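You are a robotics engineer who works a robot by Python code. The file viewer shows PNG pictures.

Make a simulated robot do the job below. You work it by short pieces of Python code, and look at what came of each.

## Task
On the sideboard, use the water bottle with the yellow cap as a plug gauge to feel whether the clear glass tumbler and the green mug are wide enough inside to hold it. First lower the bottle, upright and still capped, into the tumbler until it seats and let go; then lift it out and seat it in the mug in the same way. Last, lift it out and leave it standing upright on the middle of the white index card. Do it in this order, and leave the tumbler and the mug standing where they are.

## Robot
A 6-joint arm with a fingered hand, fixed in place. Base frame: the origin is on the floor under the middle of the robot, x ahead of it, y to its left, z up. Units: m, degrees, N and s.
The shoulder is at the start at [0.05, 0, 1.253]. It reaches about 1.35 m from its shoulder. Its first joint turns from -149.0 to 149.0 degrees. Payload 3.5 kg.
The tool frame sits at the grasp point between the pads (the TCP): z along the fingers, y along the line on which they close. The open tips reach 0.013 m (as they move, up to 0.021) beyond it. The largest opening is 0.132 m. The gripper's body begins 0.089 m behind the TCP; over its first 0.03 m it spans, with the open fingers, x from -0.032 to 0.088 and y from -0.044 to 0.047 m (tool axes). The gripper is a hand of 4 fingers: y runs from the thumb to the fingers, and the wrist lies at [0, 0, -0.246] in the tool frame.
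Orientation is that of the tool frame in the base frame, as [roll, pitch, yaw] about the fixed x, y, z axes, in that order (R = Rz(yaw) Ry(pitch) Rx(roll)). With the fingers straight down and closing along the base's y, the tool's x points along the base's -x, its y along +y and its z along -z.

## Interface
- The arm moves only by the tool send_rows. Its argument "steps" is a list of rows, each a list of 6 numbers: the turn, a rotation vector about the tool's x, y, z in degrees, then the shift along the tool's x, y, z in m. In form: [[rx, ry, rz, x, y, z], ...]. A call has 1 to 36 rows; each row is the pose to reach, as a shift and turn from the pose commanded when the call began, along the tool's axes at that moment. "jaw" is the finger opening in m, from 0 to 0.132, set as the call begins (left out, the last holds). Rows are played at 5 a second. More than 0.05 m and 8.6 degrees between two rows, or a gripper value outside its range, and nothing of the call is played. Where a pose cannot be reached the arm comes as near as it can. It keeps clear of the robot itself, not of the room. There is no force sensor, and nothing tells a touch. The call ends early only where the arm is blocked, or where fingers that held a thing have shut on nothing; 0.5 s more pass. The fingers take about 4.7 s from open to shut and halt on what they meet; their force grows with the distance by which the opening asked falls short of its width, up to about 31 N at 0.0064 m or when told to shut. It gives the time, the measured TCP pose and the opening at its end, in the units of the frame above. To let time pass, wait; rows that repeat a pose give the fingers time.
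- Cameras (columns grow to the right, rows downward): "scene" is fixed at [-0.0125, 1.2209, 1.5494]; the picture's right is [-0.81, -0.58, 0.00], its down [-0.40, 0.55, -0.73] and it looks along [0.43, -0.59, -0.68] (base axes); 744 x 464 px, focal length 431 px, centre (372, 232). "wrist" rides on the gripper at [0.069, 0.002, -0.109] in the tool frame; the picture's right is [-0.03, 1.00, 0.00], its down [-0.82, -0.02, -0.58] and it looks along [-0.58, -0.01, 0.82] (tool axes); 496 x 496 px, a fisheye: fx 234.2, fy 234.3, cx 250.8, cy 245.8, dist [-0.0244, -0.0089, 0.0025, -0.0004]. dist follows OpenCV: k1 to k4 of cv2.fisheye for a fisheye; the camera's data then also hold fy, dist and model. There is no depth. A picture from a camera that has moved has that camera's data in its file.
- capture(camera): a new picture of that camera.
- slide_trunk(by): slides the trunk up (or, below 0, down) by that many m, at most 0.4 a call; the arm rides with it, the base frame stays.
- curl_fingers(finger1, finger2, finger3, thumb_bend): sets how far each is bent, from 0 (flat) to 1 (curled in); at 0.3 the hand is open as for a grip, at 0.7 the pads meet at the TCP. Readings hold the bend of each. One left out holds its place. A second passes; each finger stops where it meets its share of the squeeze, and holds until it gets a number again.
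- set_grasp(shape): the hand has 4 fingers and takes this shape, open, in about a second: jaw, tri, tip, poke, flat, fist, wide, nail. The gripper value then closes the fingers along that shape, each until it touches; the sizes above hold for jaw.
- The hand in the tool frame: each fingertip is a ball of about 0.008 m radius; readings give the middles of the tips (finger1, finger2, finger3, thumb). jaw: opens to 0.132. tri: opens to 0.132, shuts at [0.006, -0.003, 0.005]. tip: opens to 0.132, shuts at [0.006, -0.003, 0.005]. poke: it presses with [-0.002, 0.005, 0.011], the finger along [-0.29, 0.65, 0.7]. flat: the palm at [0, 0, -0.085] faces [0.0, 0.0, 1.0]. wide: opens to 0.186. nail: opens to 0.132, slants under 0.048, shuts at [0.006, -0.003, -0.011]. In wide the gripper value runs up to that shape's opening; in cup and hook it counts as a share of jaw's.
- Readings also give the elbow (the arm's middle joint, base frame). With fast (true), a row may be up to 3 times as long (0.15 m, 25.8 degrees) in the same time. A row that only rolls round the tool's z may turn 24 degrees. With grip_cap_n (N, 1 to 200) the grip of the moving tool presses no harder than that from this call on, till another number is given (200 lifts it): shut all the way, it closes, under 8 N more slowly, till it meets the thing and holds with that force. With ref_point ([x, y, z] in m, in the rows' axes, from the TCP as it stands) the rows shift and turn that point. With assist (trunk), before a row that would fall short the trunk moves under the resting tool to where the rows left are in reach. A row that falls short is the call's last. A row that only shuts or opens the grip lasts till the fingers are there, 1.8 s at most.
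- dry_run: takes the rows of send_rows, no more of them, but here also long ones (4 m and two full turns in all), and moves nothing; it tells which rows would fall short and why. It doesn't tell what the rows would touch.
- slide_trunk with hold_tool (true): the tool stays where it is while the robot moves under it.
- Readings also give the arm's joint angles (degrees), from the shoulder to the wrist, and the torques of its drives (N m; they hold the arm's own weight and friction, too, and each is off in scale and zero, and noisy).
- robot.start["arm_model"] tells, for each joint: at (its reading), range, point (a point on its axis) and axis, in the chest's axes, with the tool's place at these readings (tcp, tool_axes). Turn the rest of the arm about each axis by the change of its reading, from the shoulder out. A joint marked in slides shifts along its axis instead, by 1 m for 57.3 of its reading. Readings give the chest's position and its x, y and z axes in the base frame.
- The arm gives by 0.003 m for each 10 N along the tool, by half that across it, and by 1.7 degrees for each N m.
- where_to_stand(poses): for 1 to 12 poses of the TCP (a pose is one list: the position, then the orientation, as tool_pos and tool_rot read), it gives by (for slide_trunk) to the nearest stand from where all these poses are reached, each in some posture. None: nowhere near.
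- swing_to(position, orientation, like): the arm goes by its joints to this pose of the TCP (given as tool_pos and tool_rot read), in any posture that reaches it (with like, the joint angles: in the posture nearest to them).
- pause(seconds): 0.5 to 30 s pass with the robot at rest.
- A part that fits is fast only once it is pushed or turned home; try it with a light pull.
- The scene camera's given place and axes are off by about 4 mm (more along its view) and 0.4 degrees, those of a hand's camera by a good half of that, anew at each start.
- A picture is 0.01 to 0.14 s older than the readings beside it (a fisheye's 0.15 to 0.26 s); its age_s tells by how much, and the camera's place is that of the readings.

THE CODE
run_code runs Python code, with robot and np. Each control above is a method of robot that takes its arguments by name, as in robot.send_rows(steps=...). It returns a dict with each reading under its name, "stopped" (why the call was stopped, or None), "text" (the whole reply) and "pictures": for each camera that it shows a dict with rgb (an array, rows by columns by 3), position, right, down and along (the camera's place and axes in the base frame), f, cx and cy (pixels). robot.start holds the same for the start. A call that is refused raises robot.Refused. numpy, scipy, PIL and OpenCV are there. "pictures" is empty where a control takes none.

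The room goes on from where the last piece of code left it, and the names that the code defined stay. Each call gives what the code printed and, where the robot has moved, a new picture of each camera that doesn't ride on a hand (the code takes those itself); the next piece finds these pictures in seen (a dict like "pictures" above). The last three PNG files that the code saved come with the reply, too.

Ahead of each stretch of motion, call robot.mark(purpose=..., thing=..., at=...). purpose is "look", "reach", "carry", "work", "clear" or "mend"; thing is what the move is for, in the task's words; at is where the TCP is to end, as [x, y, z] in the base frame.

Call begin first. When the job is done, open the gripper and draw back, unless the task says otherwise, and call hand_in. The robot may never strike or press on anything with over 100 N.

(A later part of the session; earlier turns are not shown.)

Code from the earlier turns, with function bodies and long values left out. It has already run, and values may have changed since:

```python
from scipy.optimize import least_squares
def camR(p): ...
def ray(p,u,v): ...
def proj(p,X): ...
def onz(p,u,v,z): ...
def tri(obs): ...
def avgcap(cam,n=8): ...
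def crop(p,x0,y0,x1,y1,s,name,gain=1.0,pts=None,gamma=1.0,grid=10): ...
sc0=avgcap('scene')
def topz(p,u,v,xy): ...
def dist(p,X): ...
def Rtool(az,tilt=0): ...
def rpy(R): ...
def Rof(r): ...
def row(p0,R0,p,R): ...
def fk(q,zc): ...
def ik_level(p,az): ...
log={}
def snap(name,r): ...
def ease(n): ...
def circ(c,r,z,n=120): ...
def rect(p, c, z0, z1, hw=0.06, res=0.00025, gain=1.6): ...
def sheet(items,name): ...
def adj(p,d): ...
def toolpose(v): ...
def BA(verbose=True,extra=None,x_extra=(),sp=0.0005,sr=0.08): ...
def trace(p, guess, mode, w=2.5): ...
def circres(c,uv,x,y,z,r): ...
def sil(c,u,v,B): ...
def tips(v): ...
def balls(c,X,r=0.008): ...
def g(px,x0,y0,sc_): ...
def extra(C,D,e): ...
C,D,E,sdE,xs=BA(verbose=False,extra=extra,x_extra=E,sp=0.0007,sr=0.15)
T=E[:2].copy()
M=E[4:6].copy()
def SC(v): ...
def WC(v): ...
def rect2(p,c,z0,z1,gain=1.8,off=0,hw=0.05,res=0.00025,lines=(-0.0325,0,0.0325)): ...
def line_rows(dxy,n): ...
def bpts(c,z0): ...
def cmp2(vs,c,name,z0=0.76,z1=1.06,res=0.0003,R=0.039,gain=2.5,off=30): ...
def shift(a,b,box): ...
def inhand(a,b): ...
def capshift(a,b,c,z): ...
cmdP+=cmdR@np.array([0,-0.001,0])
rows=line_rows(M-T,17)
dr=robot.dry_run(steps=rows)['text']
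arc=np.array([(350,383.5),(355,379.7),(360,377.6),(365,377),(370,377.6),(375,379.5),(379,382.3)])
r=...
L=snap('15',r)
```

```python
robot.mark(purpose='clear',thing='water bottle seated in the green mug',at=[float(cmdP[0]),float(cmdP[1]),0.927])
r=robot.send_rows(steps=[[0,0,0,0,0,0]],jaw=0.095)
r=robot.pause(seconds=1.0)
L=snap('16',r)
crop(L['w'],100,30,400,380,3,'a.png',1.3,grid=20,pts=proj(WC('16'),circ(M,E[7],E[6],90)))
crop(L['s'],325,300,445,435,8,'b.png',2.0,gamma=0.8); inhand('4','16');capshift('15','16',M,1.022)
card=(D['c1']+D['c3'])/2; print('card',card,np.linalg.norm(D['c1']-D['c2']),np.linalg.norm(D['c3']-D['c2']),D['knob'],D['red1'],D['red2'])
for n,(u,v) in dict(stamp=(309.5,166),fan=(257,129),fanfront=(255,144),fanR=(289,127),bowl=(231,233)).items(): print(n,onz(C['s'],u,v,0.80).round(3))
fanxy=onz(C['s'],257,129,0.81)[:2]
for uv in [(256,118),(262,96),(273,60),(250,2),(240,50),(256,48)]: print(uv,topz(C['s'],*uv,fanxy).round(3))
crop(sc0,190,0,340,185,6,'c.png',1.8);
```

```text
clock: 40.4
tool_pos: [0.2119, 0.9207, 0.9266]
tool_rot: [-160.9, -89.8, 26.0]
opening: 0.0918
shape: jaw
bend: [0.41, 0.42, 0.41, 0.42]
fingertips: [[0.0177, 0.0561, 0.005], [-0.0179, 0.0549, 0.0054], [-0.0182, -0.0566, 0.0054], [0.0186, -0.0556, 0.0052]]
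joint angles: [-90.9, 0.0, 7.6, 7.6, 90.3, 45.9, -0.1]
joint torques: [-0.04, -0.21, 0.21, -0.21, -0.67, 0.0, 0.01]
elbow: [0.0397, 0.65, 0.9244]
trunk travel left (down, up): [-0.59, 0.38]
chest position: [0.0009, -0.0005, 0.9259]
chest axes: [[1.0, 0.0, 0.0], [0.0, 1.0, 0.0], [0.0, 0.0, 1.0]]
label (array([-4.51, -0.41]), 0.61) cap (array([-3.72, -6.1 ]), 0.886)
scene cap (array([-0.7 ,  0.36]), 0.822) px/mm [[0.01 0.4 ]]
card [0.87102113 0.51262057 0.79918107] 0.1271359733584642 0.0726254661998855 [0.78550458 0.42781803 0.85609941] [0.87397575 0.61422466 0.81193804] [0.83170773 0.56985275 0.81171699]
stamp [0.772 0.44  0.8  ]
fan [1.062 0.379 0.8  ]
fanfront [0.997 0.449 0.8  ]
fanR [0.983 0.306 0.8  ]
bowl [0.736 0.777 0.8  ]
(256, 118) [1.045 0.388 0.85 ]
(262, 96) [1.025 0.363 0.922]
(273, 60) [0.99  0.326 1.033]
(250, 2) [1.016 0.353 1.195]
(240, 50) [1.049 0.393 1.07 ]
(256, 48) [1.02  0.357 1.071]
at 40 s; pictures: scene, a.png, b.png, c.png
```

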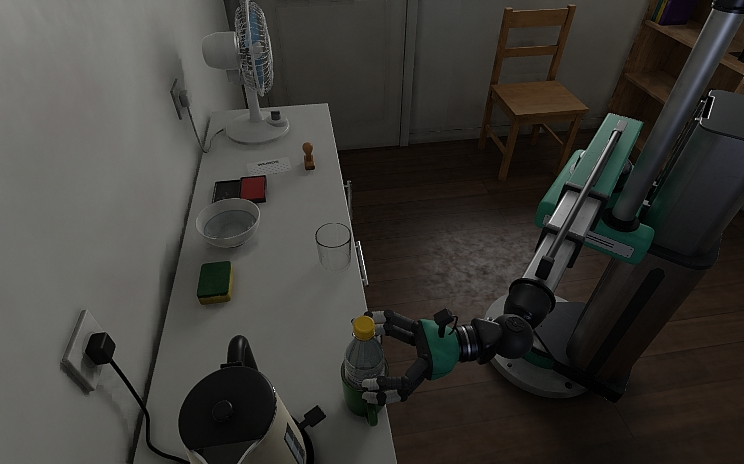

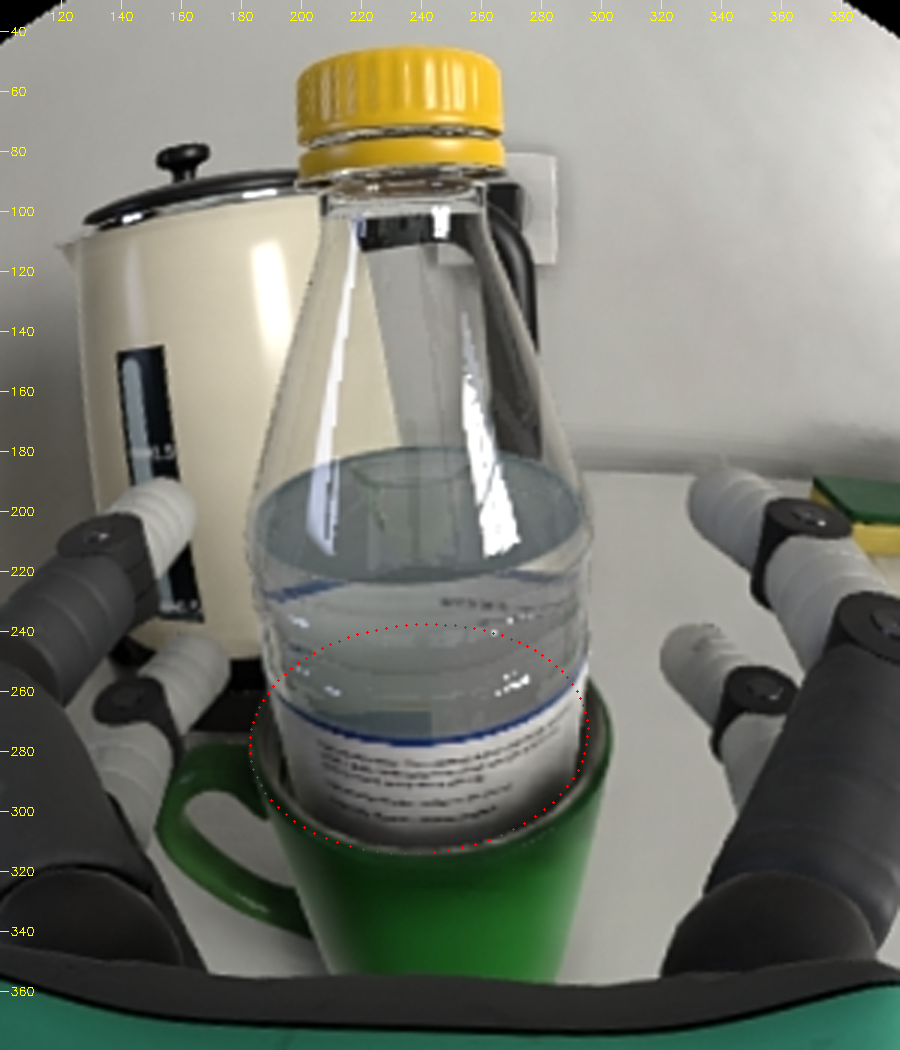

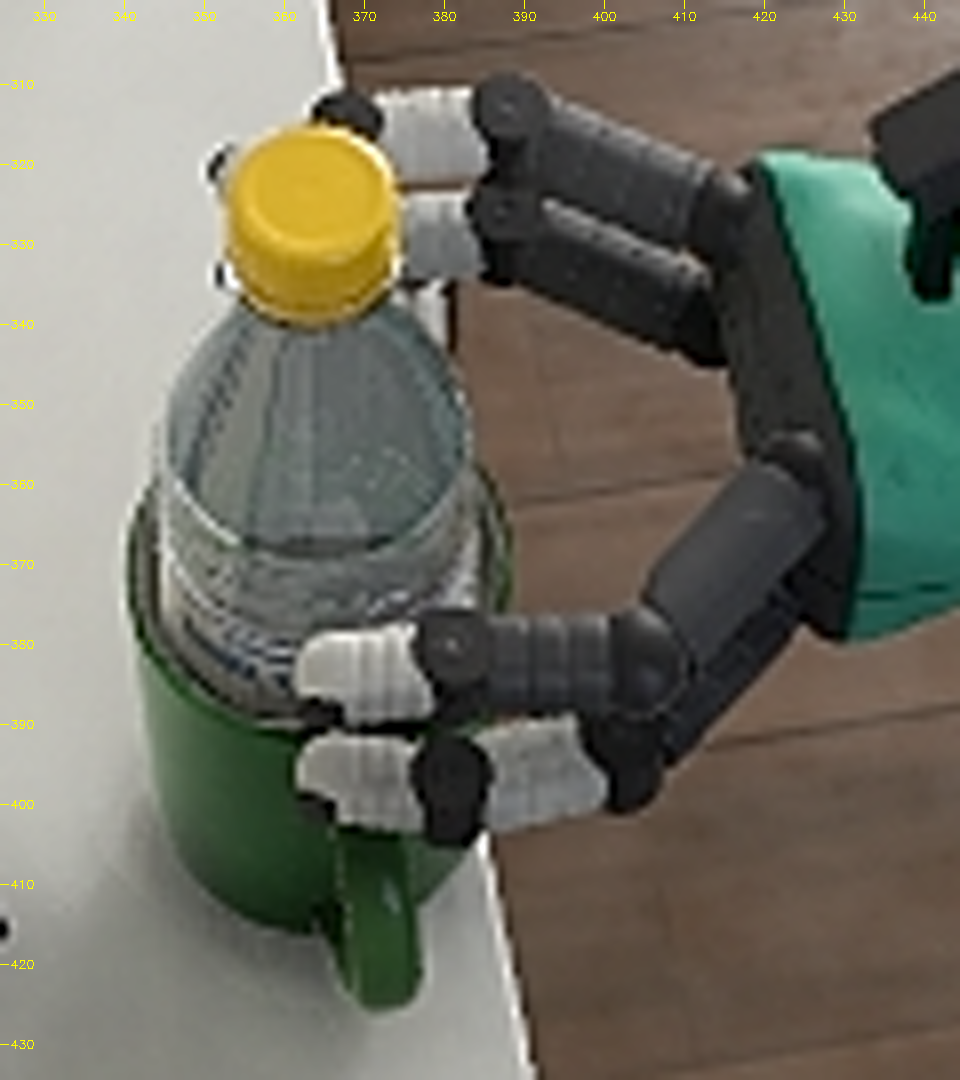

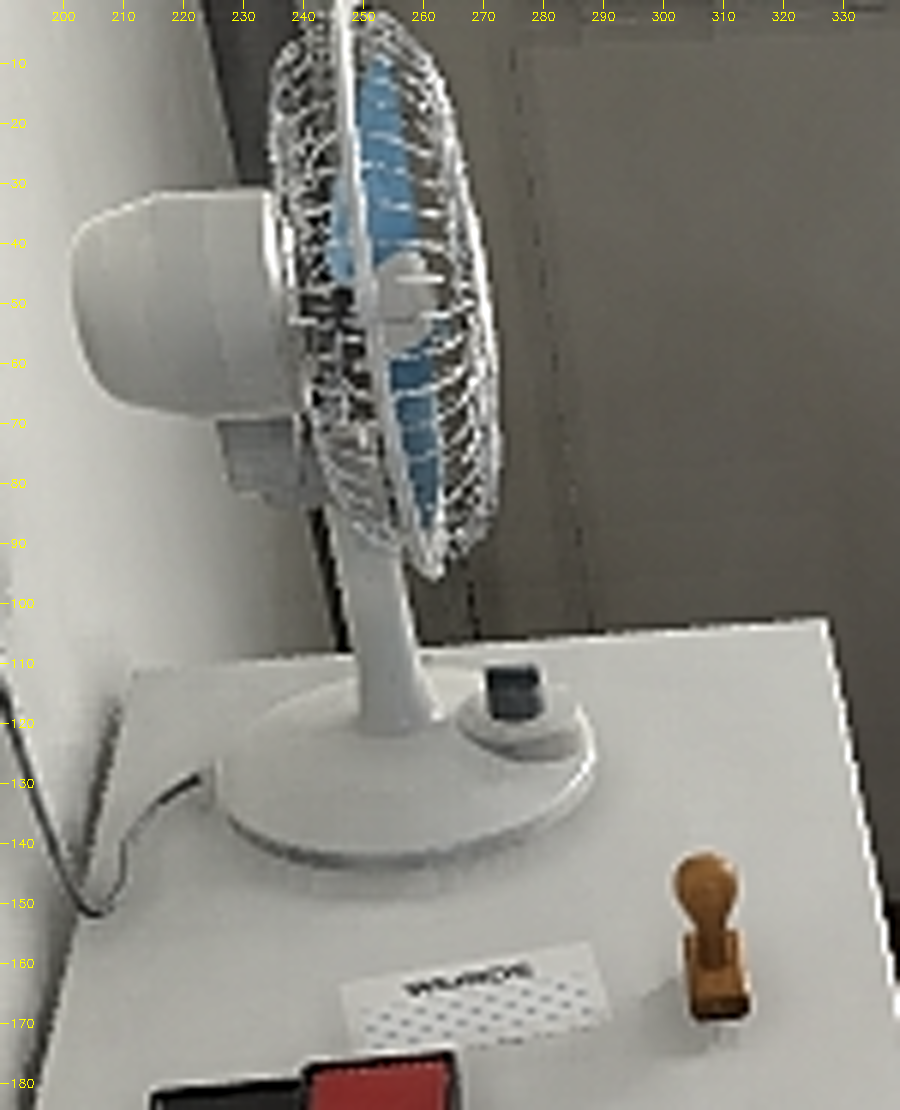

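```python
robot.mark(purpose='reach',thing='water bottle in the green mug',at=[float(cmdP[0]),float(cmdP[1]),0.926])
r=robot.send_rows(steps=[[0,0,0,0,0,0]],jaw=0.0,grip_cap_n=18)
print(r['clock'],r['opening'],r['fingertips'])
assert 0.045<r['opening']<0.06
robot.mark(purpose='carry',thing='water bottle to the middle of the white index card',at=[0.869,0.51,0.919])
r=robot.slide_trunk(by=0.108)
L=snap('17',r)
crop(L['w'],100,30,400,380,3,'a.png',1.3,grid=20,pts=proj(WC('17'),circ(M,E[7],E[6],90)))
cmp2(['0','13','17'],M,'b.png',z0=0.74,z1=1.16,res=0.00035,R=0.0372,gain=2.2,off=0); inhand('13','17')
print('mug shift',shift(log['0']['s'],L['s'],(340,385,384,430)))
```

```text
42.9 0.0544 [[0.0181, 0.0317, 0.0055], [-0.0182, 0.0322, 0.0046], [-0.018, -0.0366, 0.0046], [0.0177, -0.0365, 0.0053]]
clock: 44.7
tool_pos: [0.2113, 0.9209, 1.0338]
tool_rot: [-155.9, -89.9, 21.0]
opening: 0.0545
shape: jaw
bend: [0.56, 0.56, 0.52, 0.52]
fingertips: [[0.0181, 0.0317, 0.0055], [-0.0182, 0.0322, 0.0046], [-0.018, -0.0366, 0.0046], [0.0177, -0.0365, 0.0053]]
joint angles: [-91.0, 0.0, 7.6, 7.6, 90.1, 45.9, 0.0]
joint torques: [-0.09, -0.18, 0.13, 0.02, -1.38, 0.0, 0.05]
elbow: [0.0379, 0.6444, 1.036]
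trunk travel left (down, up): [-0.698, 0.272]
chest position: [0.0, 0.0006, 1.0337]
chest axes: [[1.0, 0.0, -0.0001], [0.0, 1.0, -0.0004], [0.0001, 0.0004, 1.0]]
label (array([ 0.79, -2.67]), 0.938) cap (array([ 0.8 , -5.13]), 0.98)
mug shift (array([ 0.19, -0.05]), 0.994)
at 45 s; pictures: scene, a.png, b.png
```

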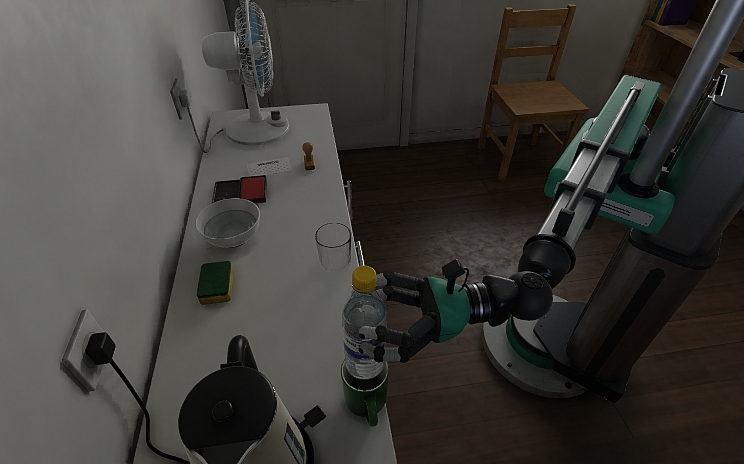

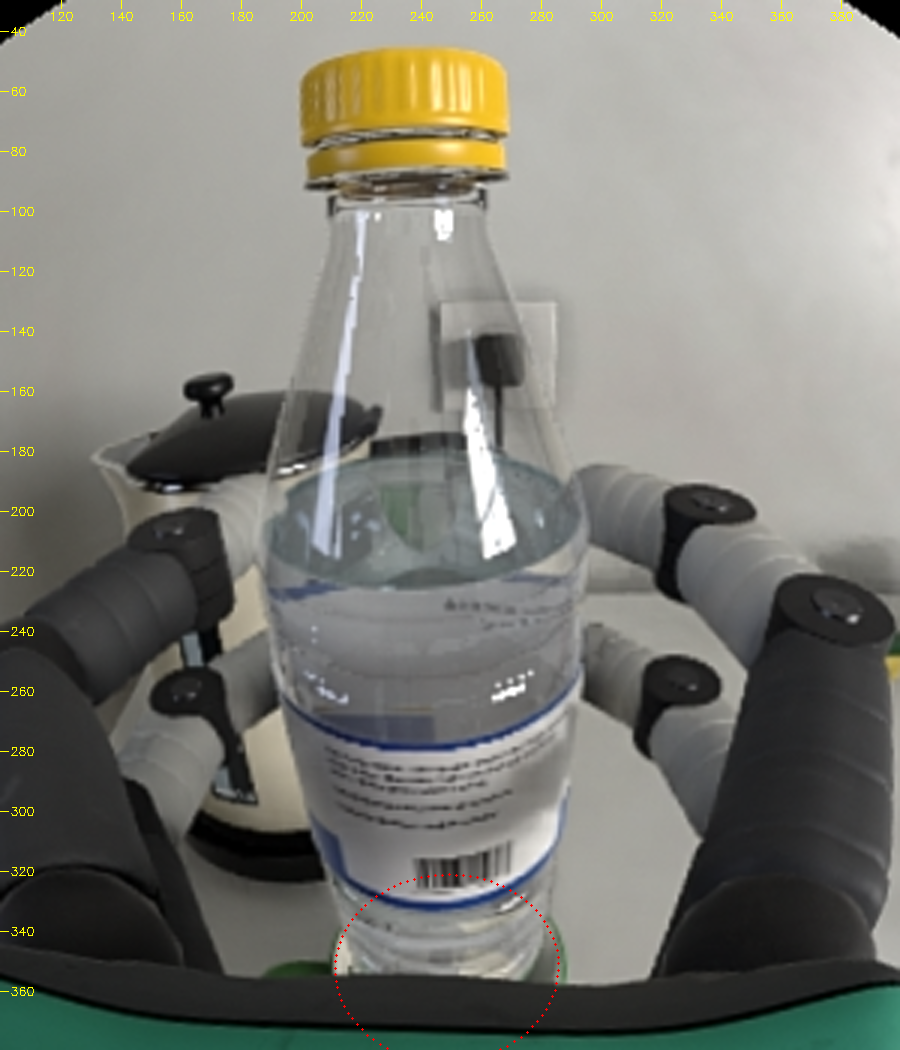

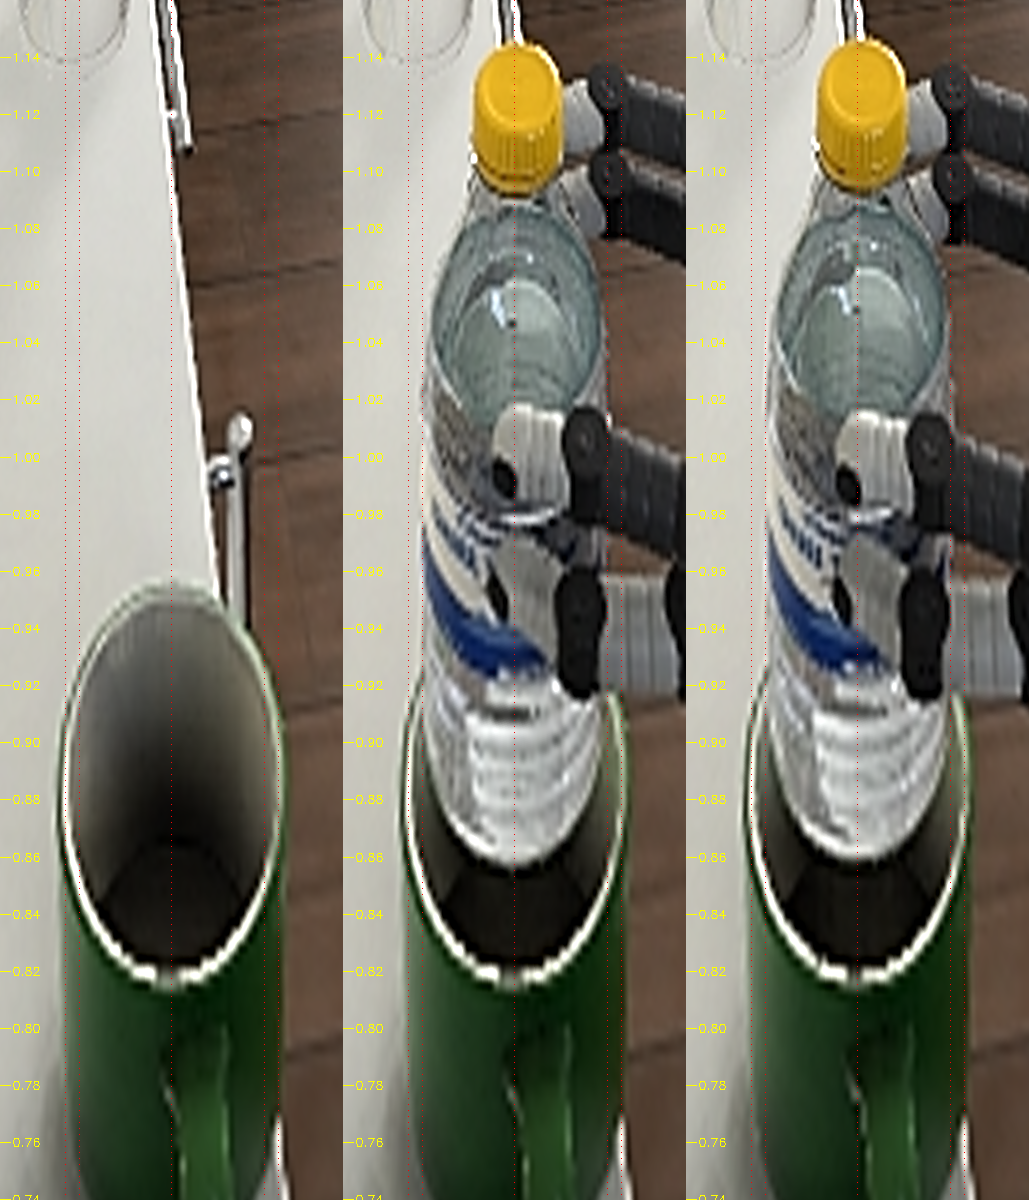

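```python
cmdP[2]=1.034
off=np.array([0,-0.002,0.0012])
cardxy=card[:2].copy()
def path_rows(p1,az0,az1,n):
    return [row(cmdP,Rtool(az0),cmdP+(p1-cmdP)*t,Rtool(az0+(az1-az0)*t)) for t in ease(n)]
pend=np.r_[cardxy,1.034]-Rtool(0)@off
dirn=(pend-cmdP)/np.linalg.norm(pend-cmdP)
pmid=pend-0.17*dirn
rows=path_rows(pmid,45,5,26)
dr=robot.dry_run(steps=rows)['text']; print(dr,pmid)
assert dr.startswith('every')
r=robot.send_rows(steps=rows); cmdP=pmid.copy(); cmdR=Rtool(5)
L=snap('18',r)
c4=D['c1']+D['c3']-D['c2']
CP=np.array([D['c1'],D['c2'],D['c3'],c4,card,D['knob'],D['red1'],D['red2'],D['red3']])
crop(L['w'],0,0,496,496,2,'a.png',1.3,grid=50,pts=proj(WC('18'),CP))
crop(L['w'],260,230,380,370,8,'b.png',1.5,pts=proj(WC('18'),CP)); inhand('17','18')
```

```text
every row is in reach
fingertips at the last pose, as now bent (base frame): [[0.734, 0.57, 1.051], [0.734, 0.569, 1.015], [0.728, 0.637, 1.015], [0.728, 0.637, 1.051]] [0.7255302  0.60051011 1.034     ]
clock: 50.6
tool_pos: [0.7251, 0.5999, 1.0333]
tool_rot: [145.4, -89.8, 40.0]
opening: 0.0545
shape: jaw
bend: [0.56, 0.56, 0.52, 0.52]
fingertips: [[0.0181, 0.0317, 0.0055], [-0.0182, 0.0322, 0.0046], [-0.018, -0.0366, 0.0046], [0.0177, -0.0365, 0.0053]]
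joint angles: [-53.4, 0.0, 6.9, 6.9, 90.2, 48.2, -0.2]
joint torques: [-0.35, -0.18, -0.03, -0.05, -1.35, 0.02, 0.02]
elbow: [0.4186, 0.4985, 1.0352]
joints allow a turn about the tool's z of: [170.0, -170.0]
trunk travel left (down, up): [-0.698, 0.272]
chest position: [0.0002, 0.0005, 1.0337]
chest axes: [[1.0, 0.0, -0.0003], [0.0, 1.0, -0.0002], [0.0003, 0.0002, 1.0]]
label (array([0.03, 0.15]), 0.86) cap (array([ 1.2 , -0.07]), 0.831)
at 51 s; pictures: scene, a.png, b.png
```

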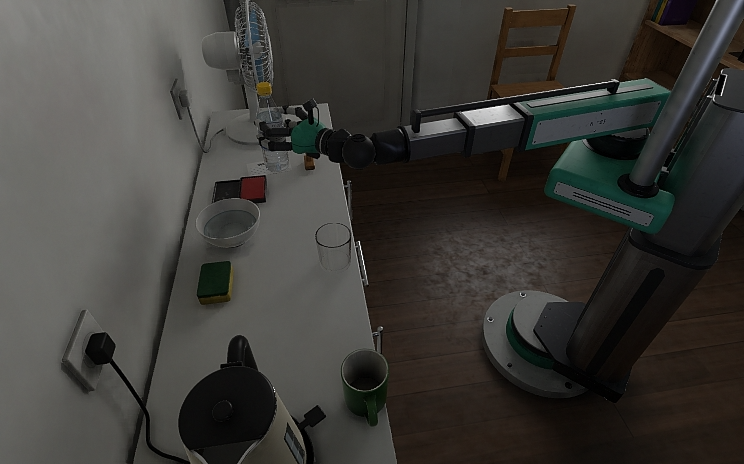

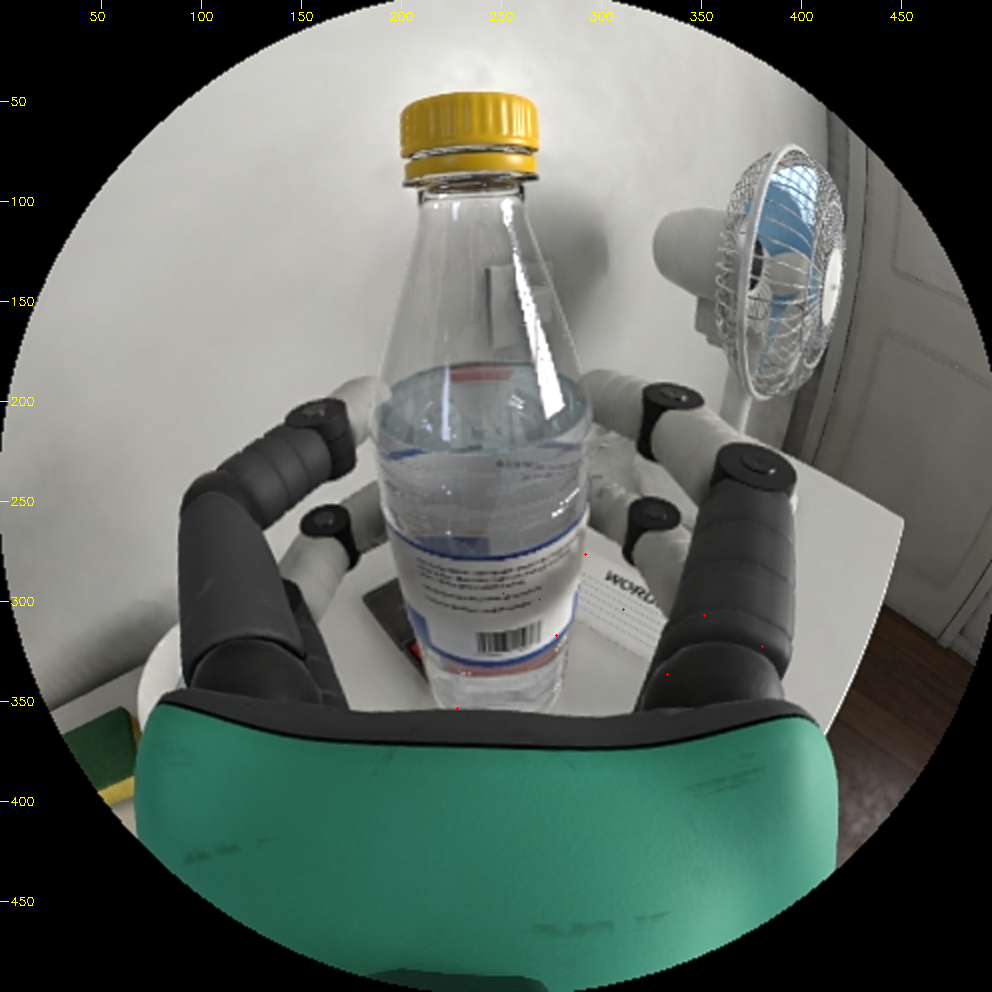

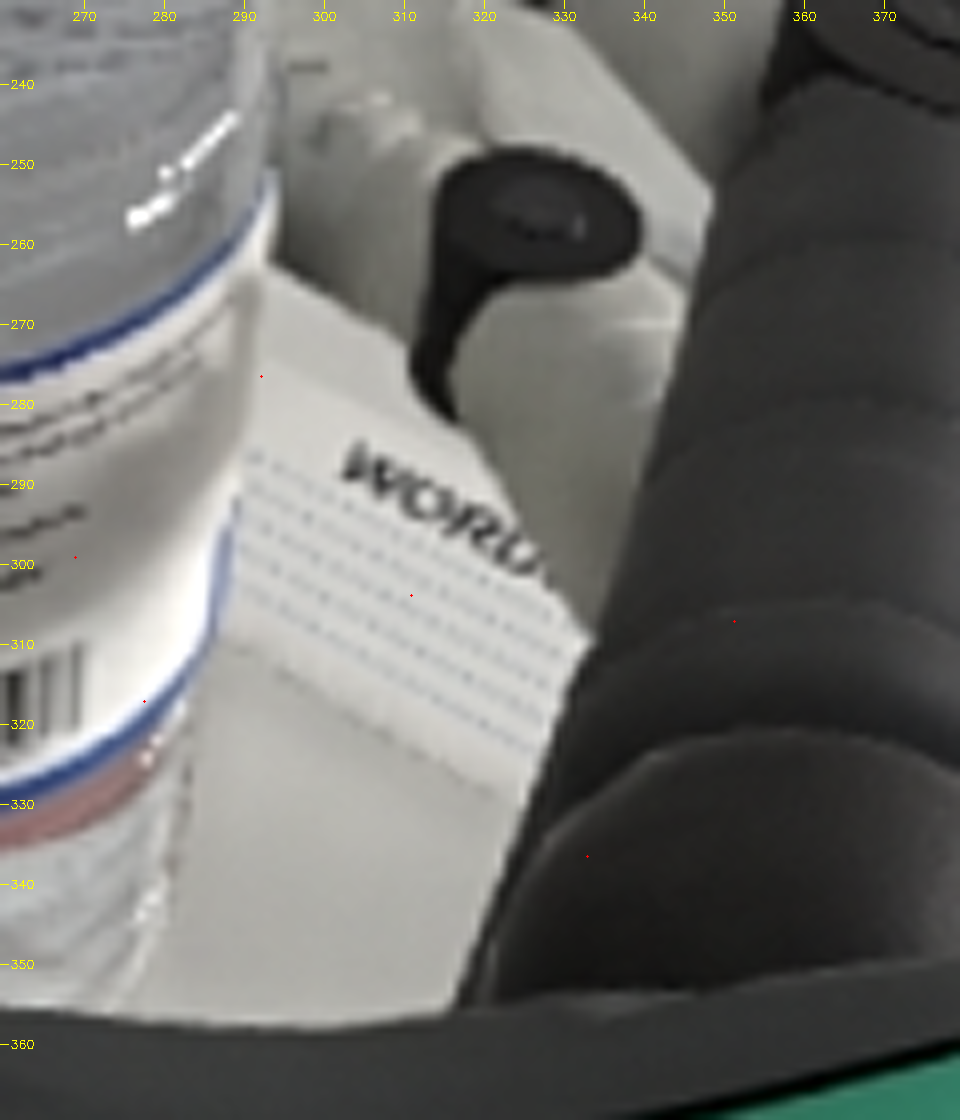

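```python
c=WC('18')
ul=(D['c1']-D['c2'])[:2];ul/=np.linalg.norm(ul);us=np.array([ul[1],-ul[0]])
for uv in [(292,275),(308,282.5),(290,310.7),(322,329.5),(303.3,287.5)]:
    X=onz(c,*uv,0.7995)[:2]-cardxy;print(uv,(X@ul).round(4),(X@us).round(4))
X=onz(C['s'],257.3,164.6,0.7995)[:2]-cardxy;print('W in scene',X@ul,X@us)
fr=[(c,uv) for uv in [(395,72.5),(385,82),(376,105),(370.5,135),(369.5,165),(373,190),(381,199),(408,80)]]+[(C['s'],uv) for uv in [(246.5,0),(247.5,20),(250.5,45),(253.5,70),(257.5,90),(261,95.5)]]
def fanpts(x,n=360):
    a=np.linspace(0,2*np.pi,n);nrm=np.array([np.cos(x[4])*np.cos(x[5]),np.sin(x[4])*np.cos(x[5]),np.sin(x[5])]);e1=np.cross(nrm,[0,0,1]);e1/=np.linalg.norm(e1);e2=np.cross(e1,nrm)
    return x[:3]+x[3]*(np.outer(np.cos(a),e1)+np.outer(np.sin(a),e2))
def f(x):
    P=fanpts(x,1500);return [np.linalg.norm(proj(cc,P)-uv,axis=1).min() for cc,uv in fr]
so=least_squares(f,[1.025,0.36,1.06,0.125,np.radians(230),0],diff_step=1e-3);print(so.x.round(3),np.round(so.fun,1))
P=fanpts(so.x);dd_=np.linalg.norm(P[:,:2]-cardxy,axis=1);print('nearest',P[dd_.argmin()],dd_.min())
```

```text
(292, 275) 0.0667 0.0394
(308, 282.5) 0.0315 0.0412
(290, 310.7) 0.0196 -0.0345
(322, 329.5) -0.043 -0.0351
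(303.3, 287.5) 0.0315 0.0247
W in scene 0.0317501409674509 0.0198329383716099
[ 1.045  0.335  1.064  0.137  3.881 -0.016] [0.5 0.  0.6 0.6 0.4 1.  0.6 0.4 0.8 0.3 1.  0.2 0.8 1.5]
nearest [0.95336724 0.43593718 1.0636022 ] 0.11252210448561133
at 51 s; pictures: none, as the robot has not moved
```

```python
cardxy=cardxy+0.0027*us
pend=np.r_[cardxy,1.034]-Rtool(0)@off
rows=path_rows(pend,5,0,10)
robot.mark(purpose='carry',thing='water bottle to the middle of the white index card',at=[float(pend[0]),float(pend[1]),0.919])
r=robot.send_rows(steps=rows); cmdP=pend.copy(); cmdR=Rtool(0)
print(pend,r['tool_pos'],r['joint torques'],r['stopped'])
assert r['stopped'] is None and np.linalg.norm(np.array(r['tool_pos'])-pend)<0.004
t0=r['joint torques'][4]
for st in (0.112,0.0015,0.0015,0.0015):
    r=robot.slide_trunk(by=-st)
    print(r['clock'],r['tool_pos'],r['trunk travel left (down, up)'],r['joint torques'])
    if r['joint torques'][4]>t0+0.3: break
L=snap('19',r)
crop(L['w'],0,0,496,496,2,'a.png',1.3,grid=50)
crop(L['s'],220,70,380,210,7,'b.png',1.8,pts=proj(C['s'],circ(card[:2],0.03,0.80,40))); inhand('18','19')
```

```text
[0.8719878  0.50900951 1.034     ] [0.874, 0.5072, 1.033] [0.1, -0.2, 0.25, 0.06, -1.23, -0.05, 0.04] None
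55.0 [0.8732, 0.5092, 0.9215] [-0.586, 0.384] [-0.36, -0.18, -0.23, -0.21, -1.11, 0.03, -0.01]
55.5 [0.8734, 0.5092, 0.921] [-0.585, 0.385] [0.03, -0.15, -0.05, -0.09, -0.58, -0.03, 0.03]
clock: 55.5
tool_pos: [0.8734, 0.5092, 0.921]
tool_rot: [158.7, -89.6, 21.4]
opening: 0.0545
shape: jaw
bend: [0.56, 0.56, 0.52, 0.52]
fingertips: [[0.0181, 0.0317, 0.0055], [-0.0182, 0.0322, 0.0046], [-0.018, -0.0366, 0.0046], [0.0177, -0.0365, 0.0053]]
joint angles: [-41.4, 0.0, 8.3, 8.3, 90.5, 41.4, -0.5]
joint torques: [0.03, -0.15, -0.05, -0.09, -0.58, -0.03, 0.03]
elbow: [0.5524, 0.4418, 0.9229]
trunk travel left (down, up): [-0.585, 0.385]
chest position: [-0.0006, 0.0011, 0.9228]
chest axes: [[1.0, 0.0, 0.0], [0.0, 1.0, 0.0], [0.0, 0.0, 1.0]]
label (array([0.07, 0.15]), 0.958) cap (array([-0.33, -0.04]), 0.837)
at 56 s; pictures: scene, a.png, b.png
```

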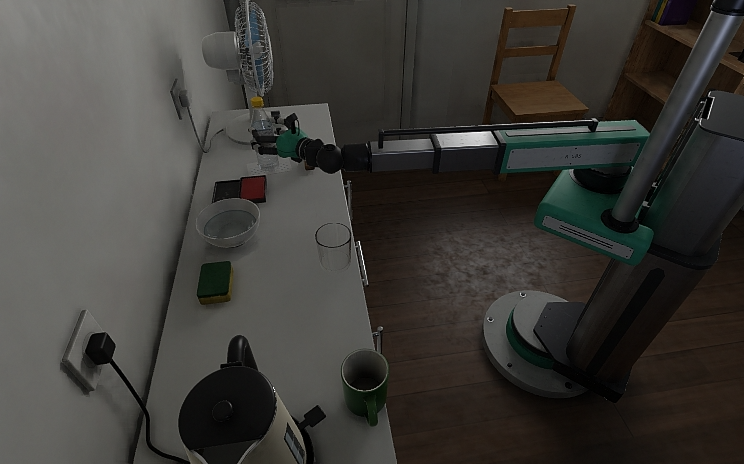

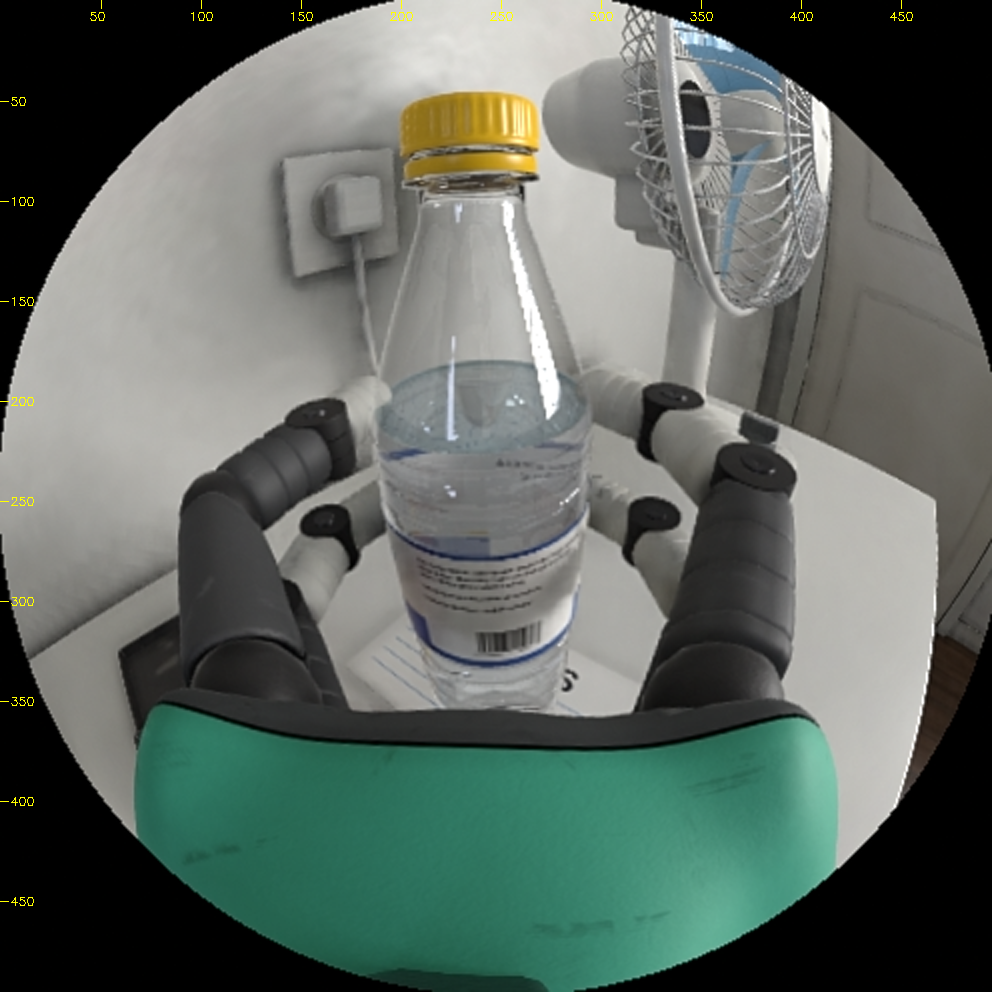

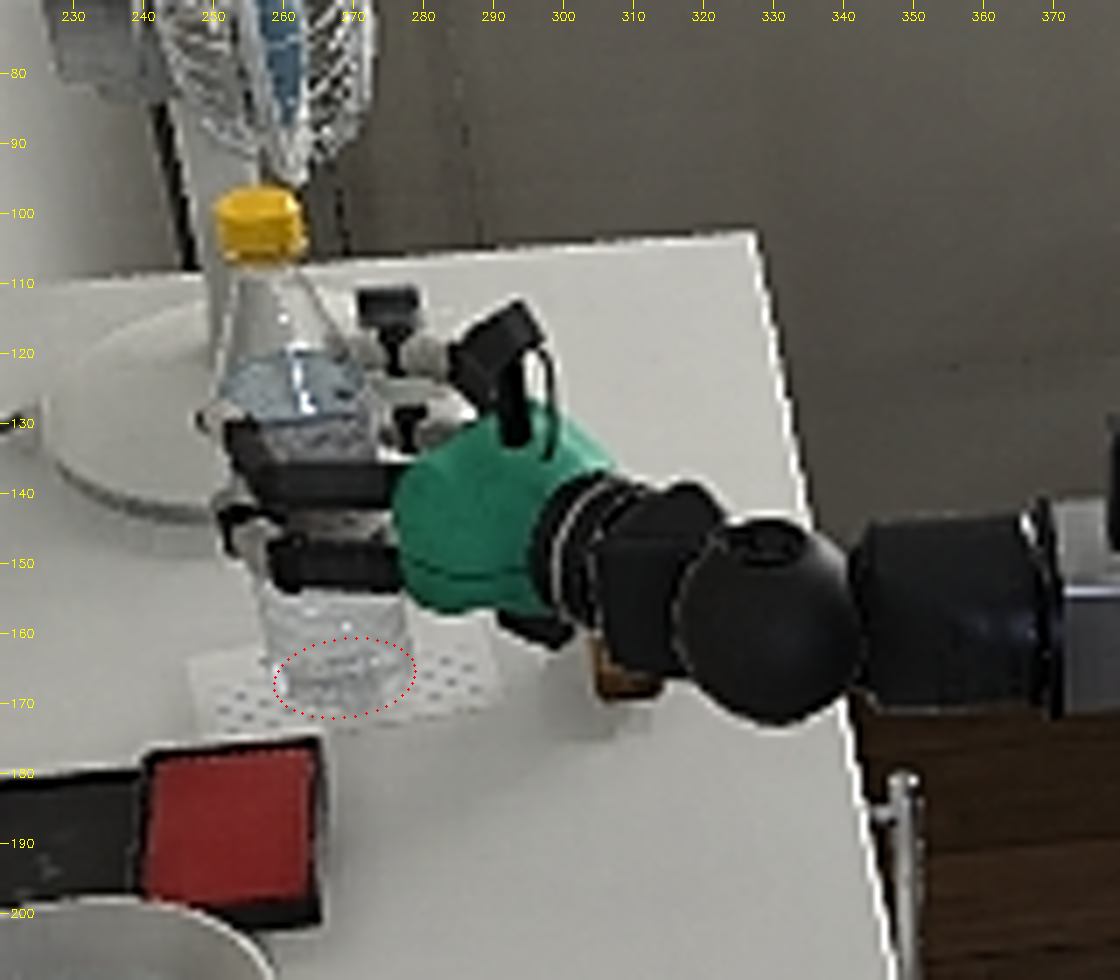

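```python
c=WC('19');p,R=toolpose('19');bx=(p+R@off)[:2]
for uv in [(174,331),(290,327),(317,346),(195,349),(200,309)]:
    X=onz(c,*uv,0.7995)[:2]-bx;print(uv,(X@ul).round(4),(X@us).round(4))
t=np.linspace(-1,1,30)[:,None]
outl=np.vstack([bx+0.0635*t*ul+0.038*us,bx+0.0635*t*ul-0.038*us,bx+0.0635*ul+0.038*t*us,bx-0.0635*ul+0.038*t*us]);outl=np.c_[outl,np.full(len(outl),0.7995)]
crop(L['w'],160,280,335,365,7,'a.png',1.5,pts=proj(c,outl));
```

```text
(174, 331) 0.0629 -0.0373
(290, 327) -0.0258 0.0359
(317, 346) -0.0589 0.0302
(195, 349) 0.0315 -0.0379
(200, 309) 0.0626 0.0005
at 56 s; pictures: a.png
```

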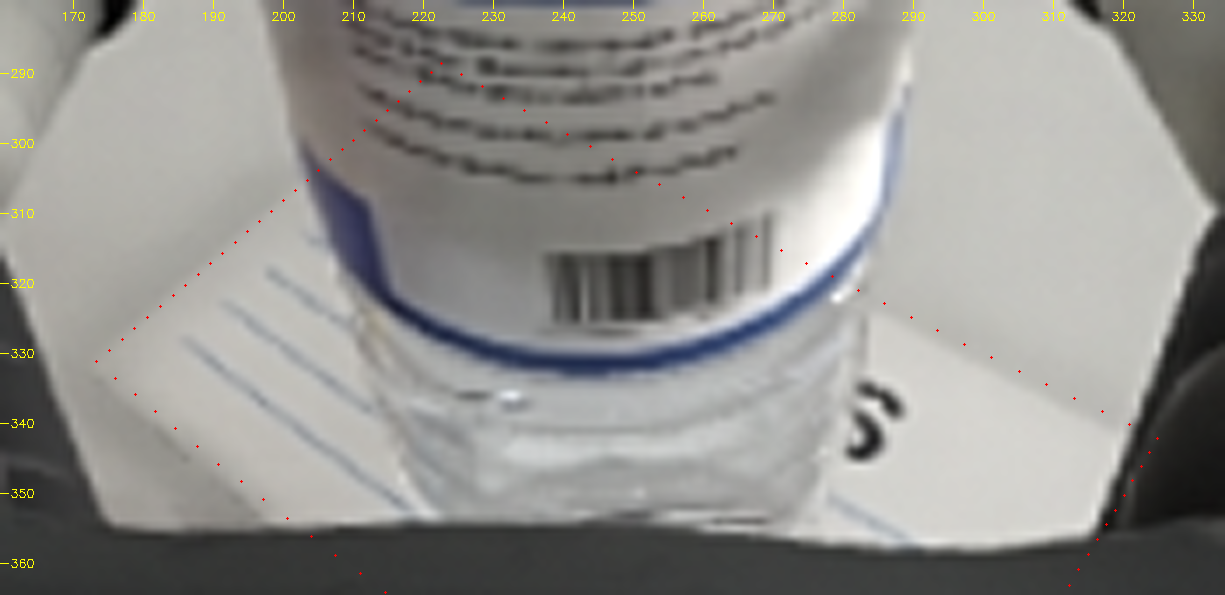

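```python
robot.mark(purpose='clear',thing='water bottle on the white index card',at=[float(cmdP[0]-0.12),float(cmdP[1]),1.02])
r=robot.send_rows(steps=[[0,0,0,0,0,0]],jaw=0.10); print(r['opening'])
assert r['opening']>0.088
r=robot.send_rows(steps=[[0,0,0,0,0,float(-0.12*t)] for t in ease(7)],jaw=0.125); print(r['tool_pos'],r['stopped'])
r=robot.slide_trunk(by=0.10)
L=snap('20',r)
crop(L['w'],0,0,496,496,2,'a.png',1.3,grid=50,pts=proj(WC('20'),np.vstack([circ(cardxy,0.0155,1.0142,30)])))
sheet([(sc0,180,80,400,440,3,1.7,1,None),(L['s'],180,80,400,440,3,1.7,1,None)],'b.png')
for n,b_ in dict(mug=(338,345,390,430),tumbler=(311,219,353,252),stamp=(298,150,318,172),pad=(210,174,268,203)).items(): print(n,shift(sc0,L['s'],b_))
```

```text
0.0989
[0.7528, 0.5102, 0.92] None
clock: 61.2
tool_pos: [0.7541, 0.5097, 1.0198]
tool_rot: [140.6, -89.8, 39.4]
opening: 0.1241
shape: jaw
bend: [0.32, 0.32, 0.32, 0.33]
fingertips: [[0.0182, 0.071, 0.0046], [-0.0182, 0.0701, 0.0047], [-0.0179, -0.0695, 0.0053], [0.0175, -0.0703, 0.0047]]
joint angles: [-48.1, 0.0, 5.9, 5.9, 90.2, 48.1, -0.3]
joint torques: [0.0, -0.18, 0.05, -0.05, -0.76, 0.0, 0.05]
elbow: [0.443, 0.4356, 1.0189]
trunk travel left (down, up): [-0.685, 0.285]
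chest position: [-0.0001, 0.0001, 1.021]
chest axes: [[1.0, 0.0, 0.0], [0.0, 1.0, 0.0], [0.0, 0.0, 1.0]]
mug (array([0.07, 0.01]), 0.993)
tumbler (array([0.01, 0.06]), 0.974)
stamp (array([-0.02,  0.05]), 0.999)
pad (array([-0.09, -0.04]), 0.996)
at 61 s; pictures: scene, a.png, b.png
```

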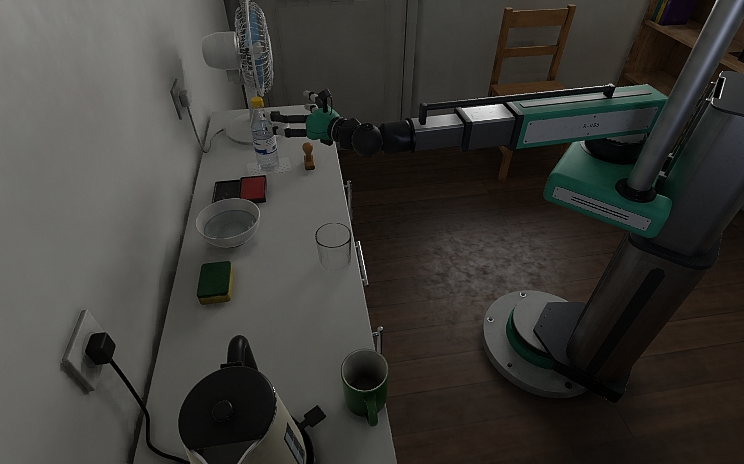

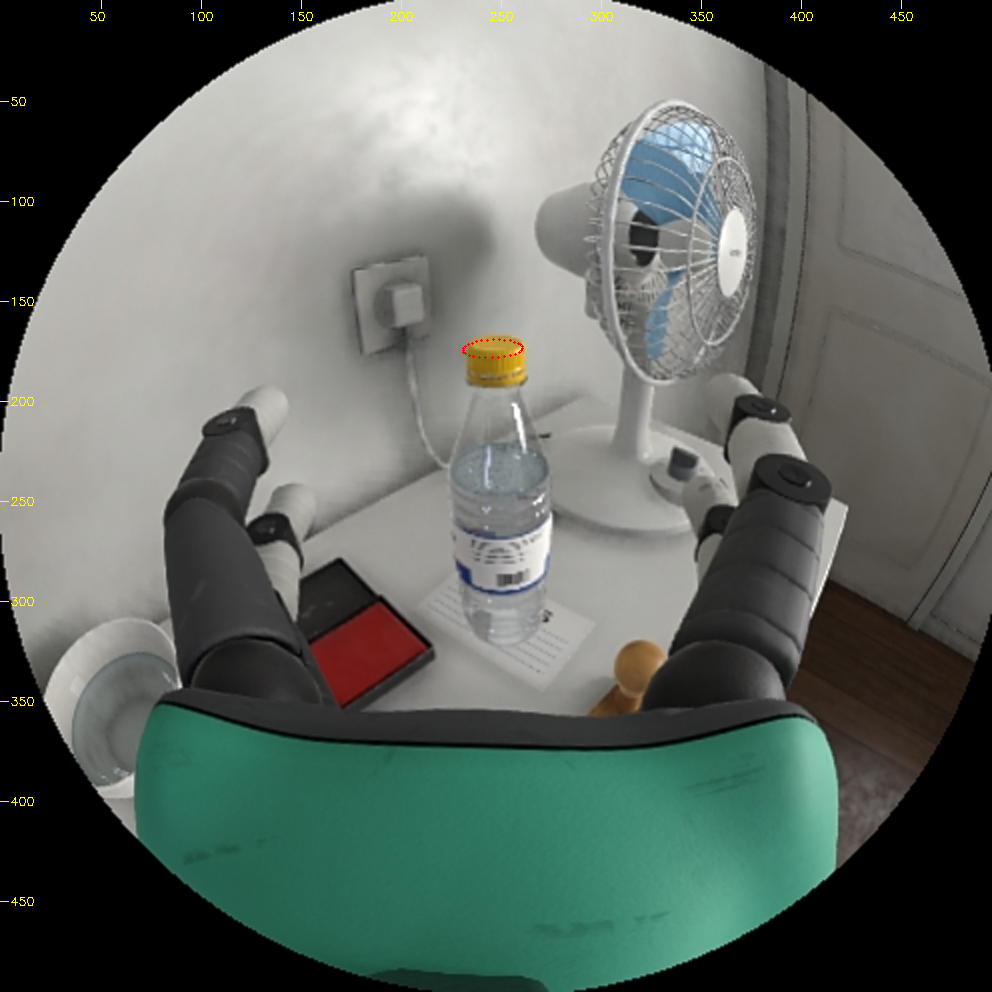

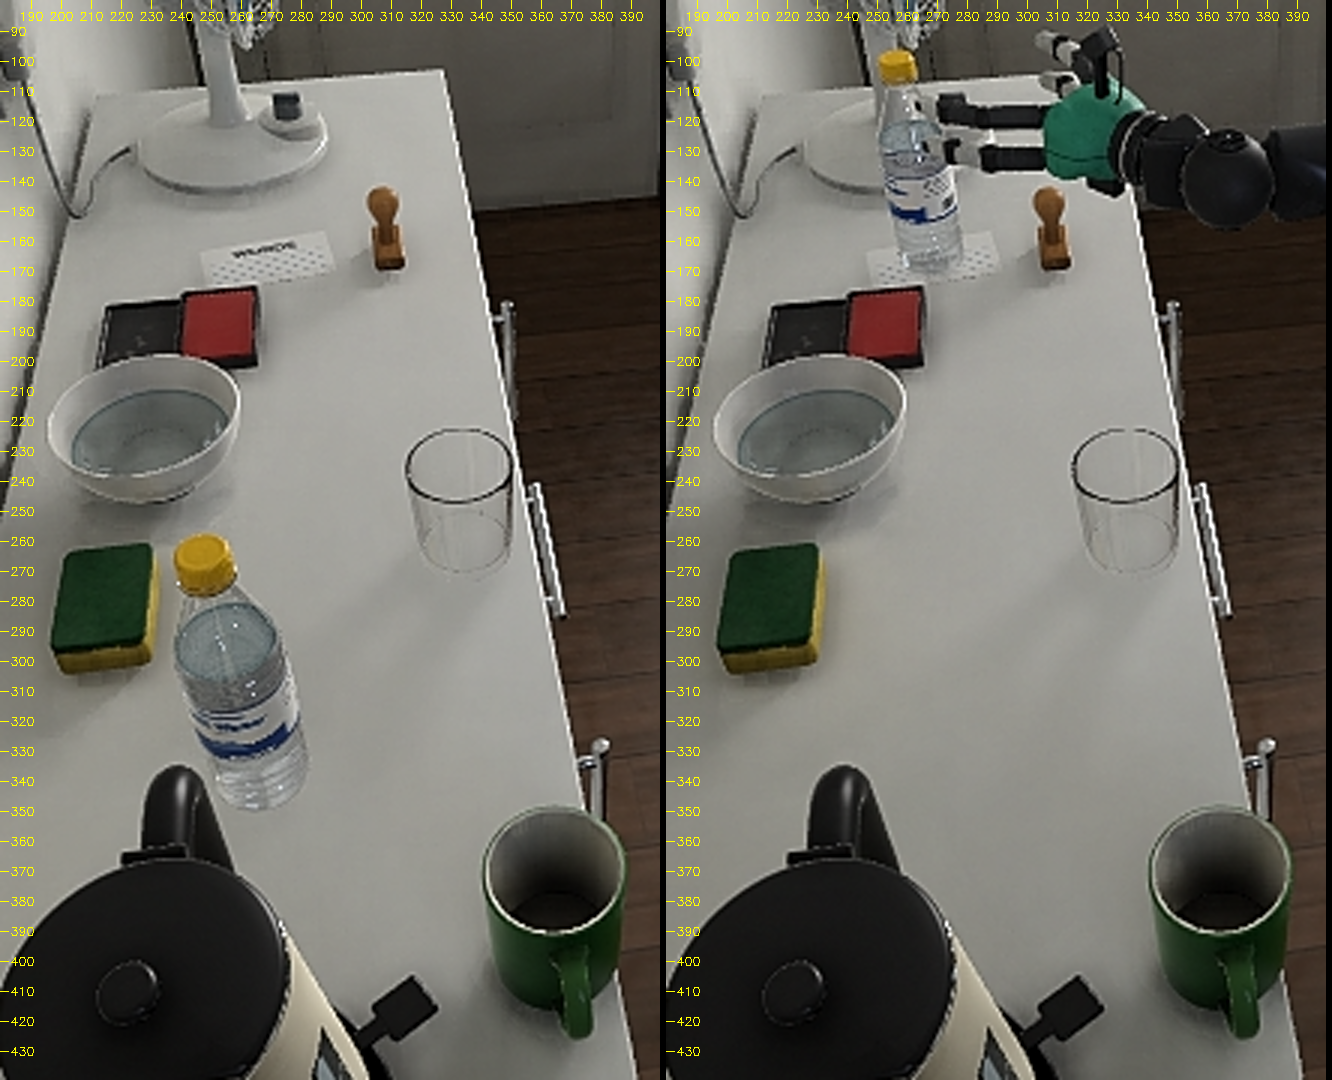

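Request:
hand_in()

```text
Handed in.
```

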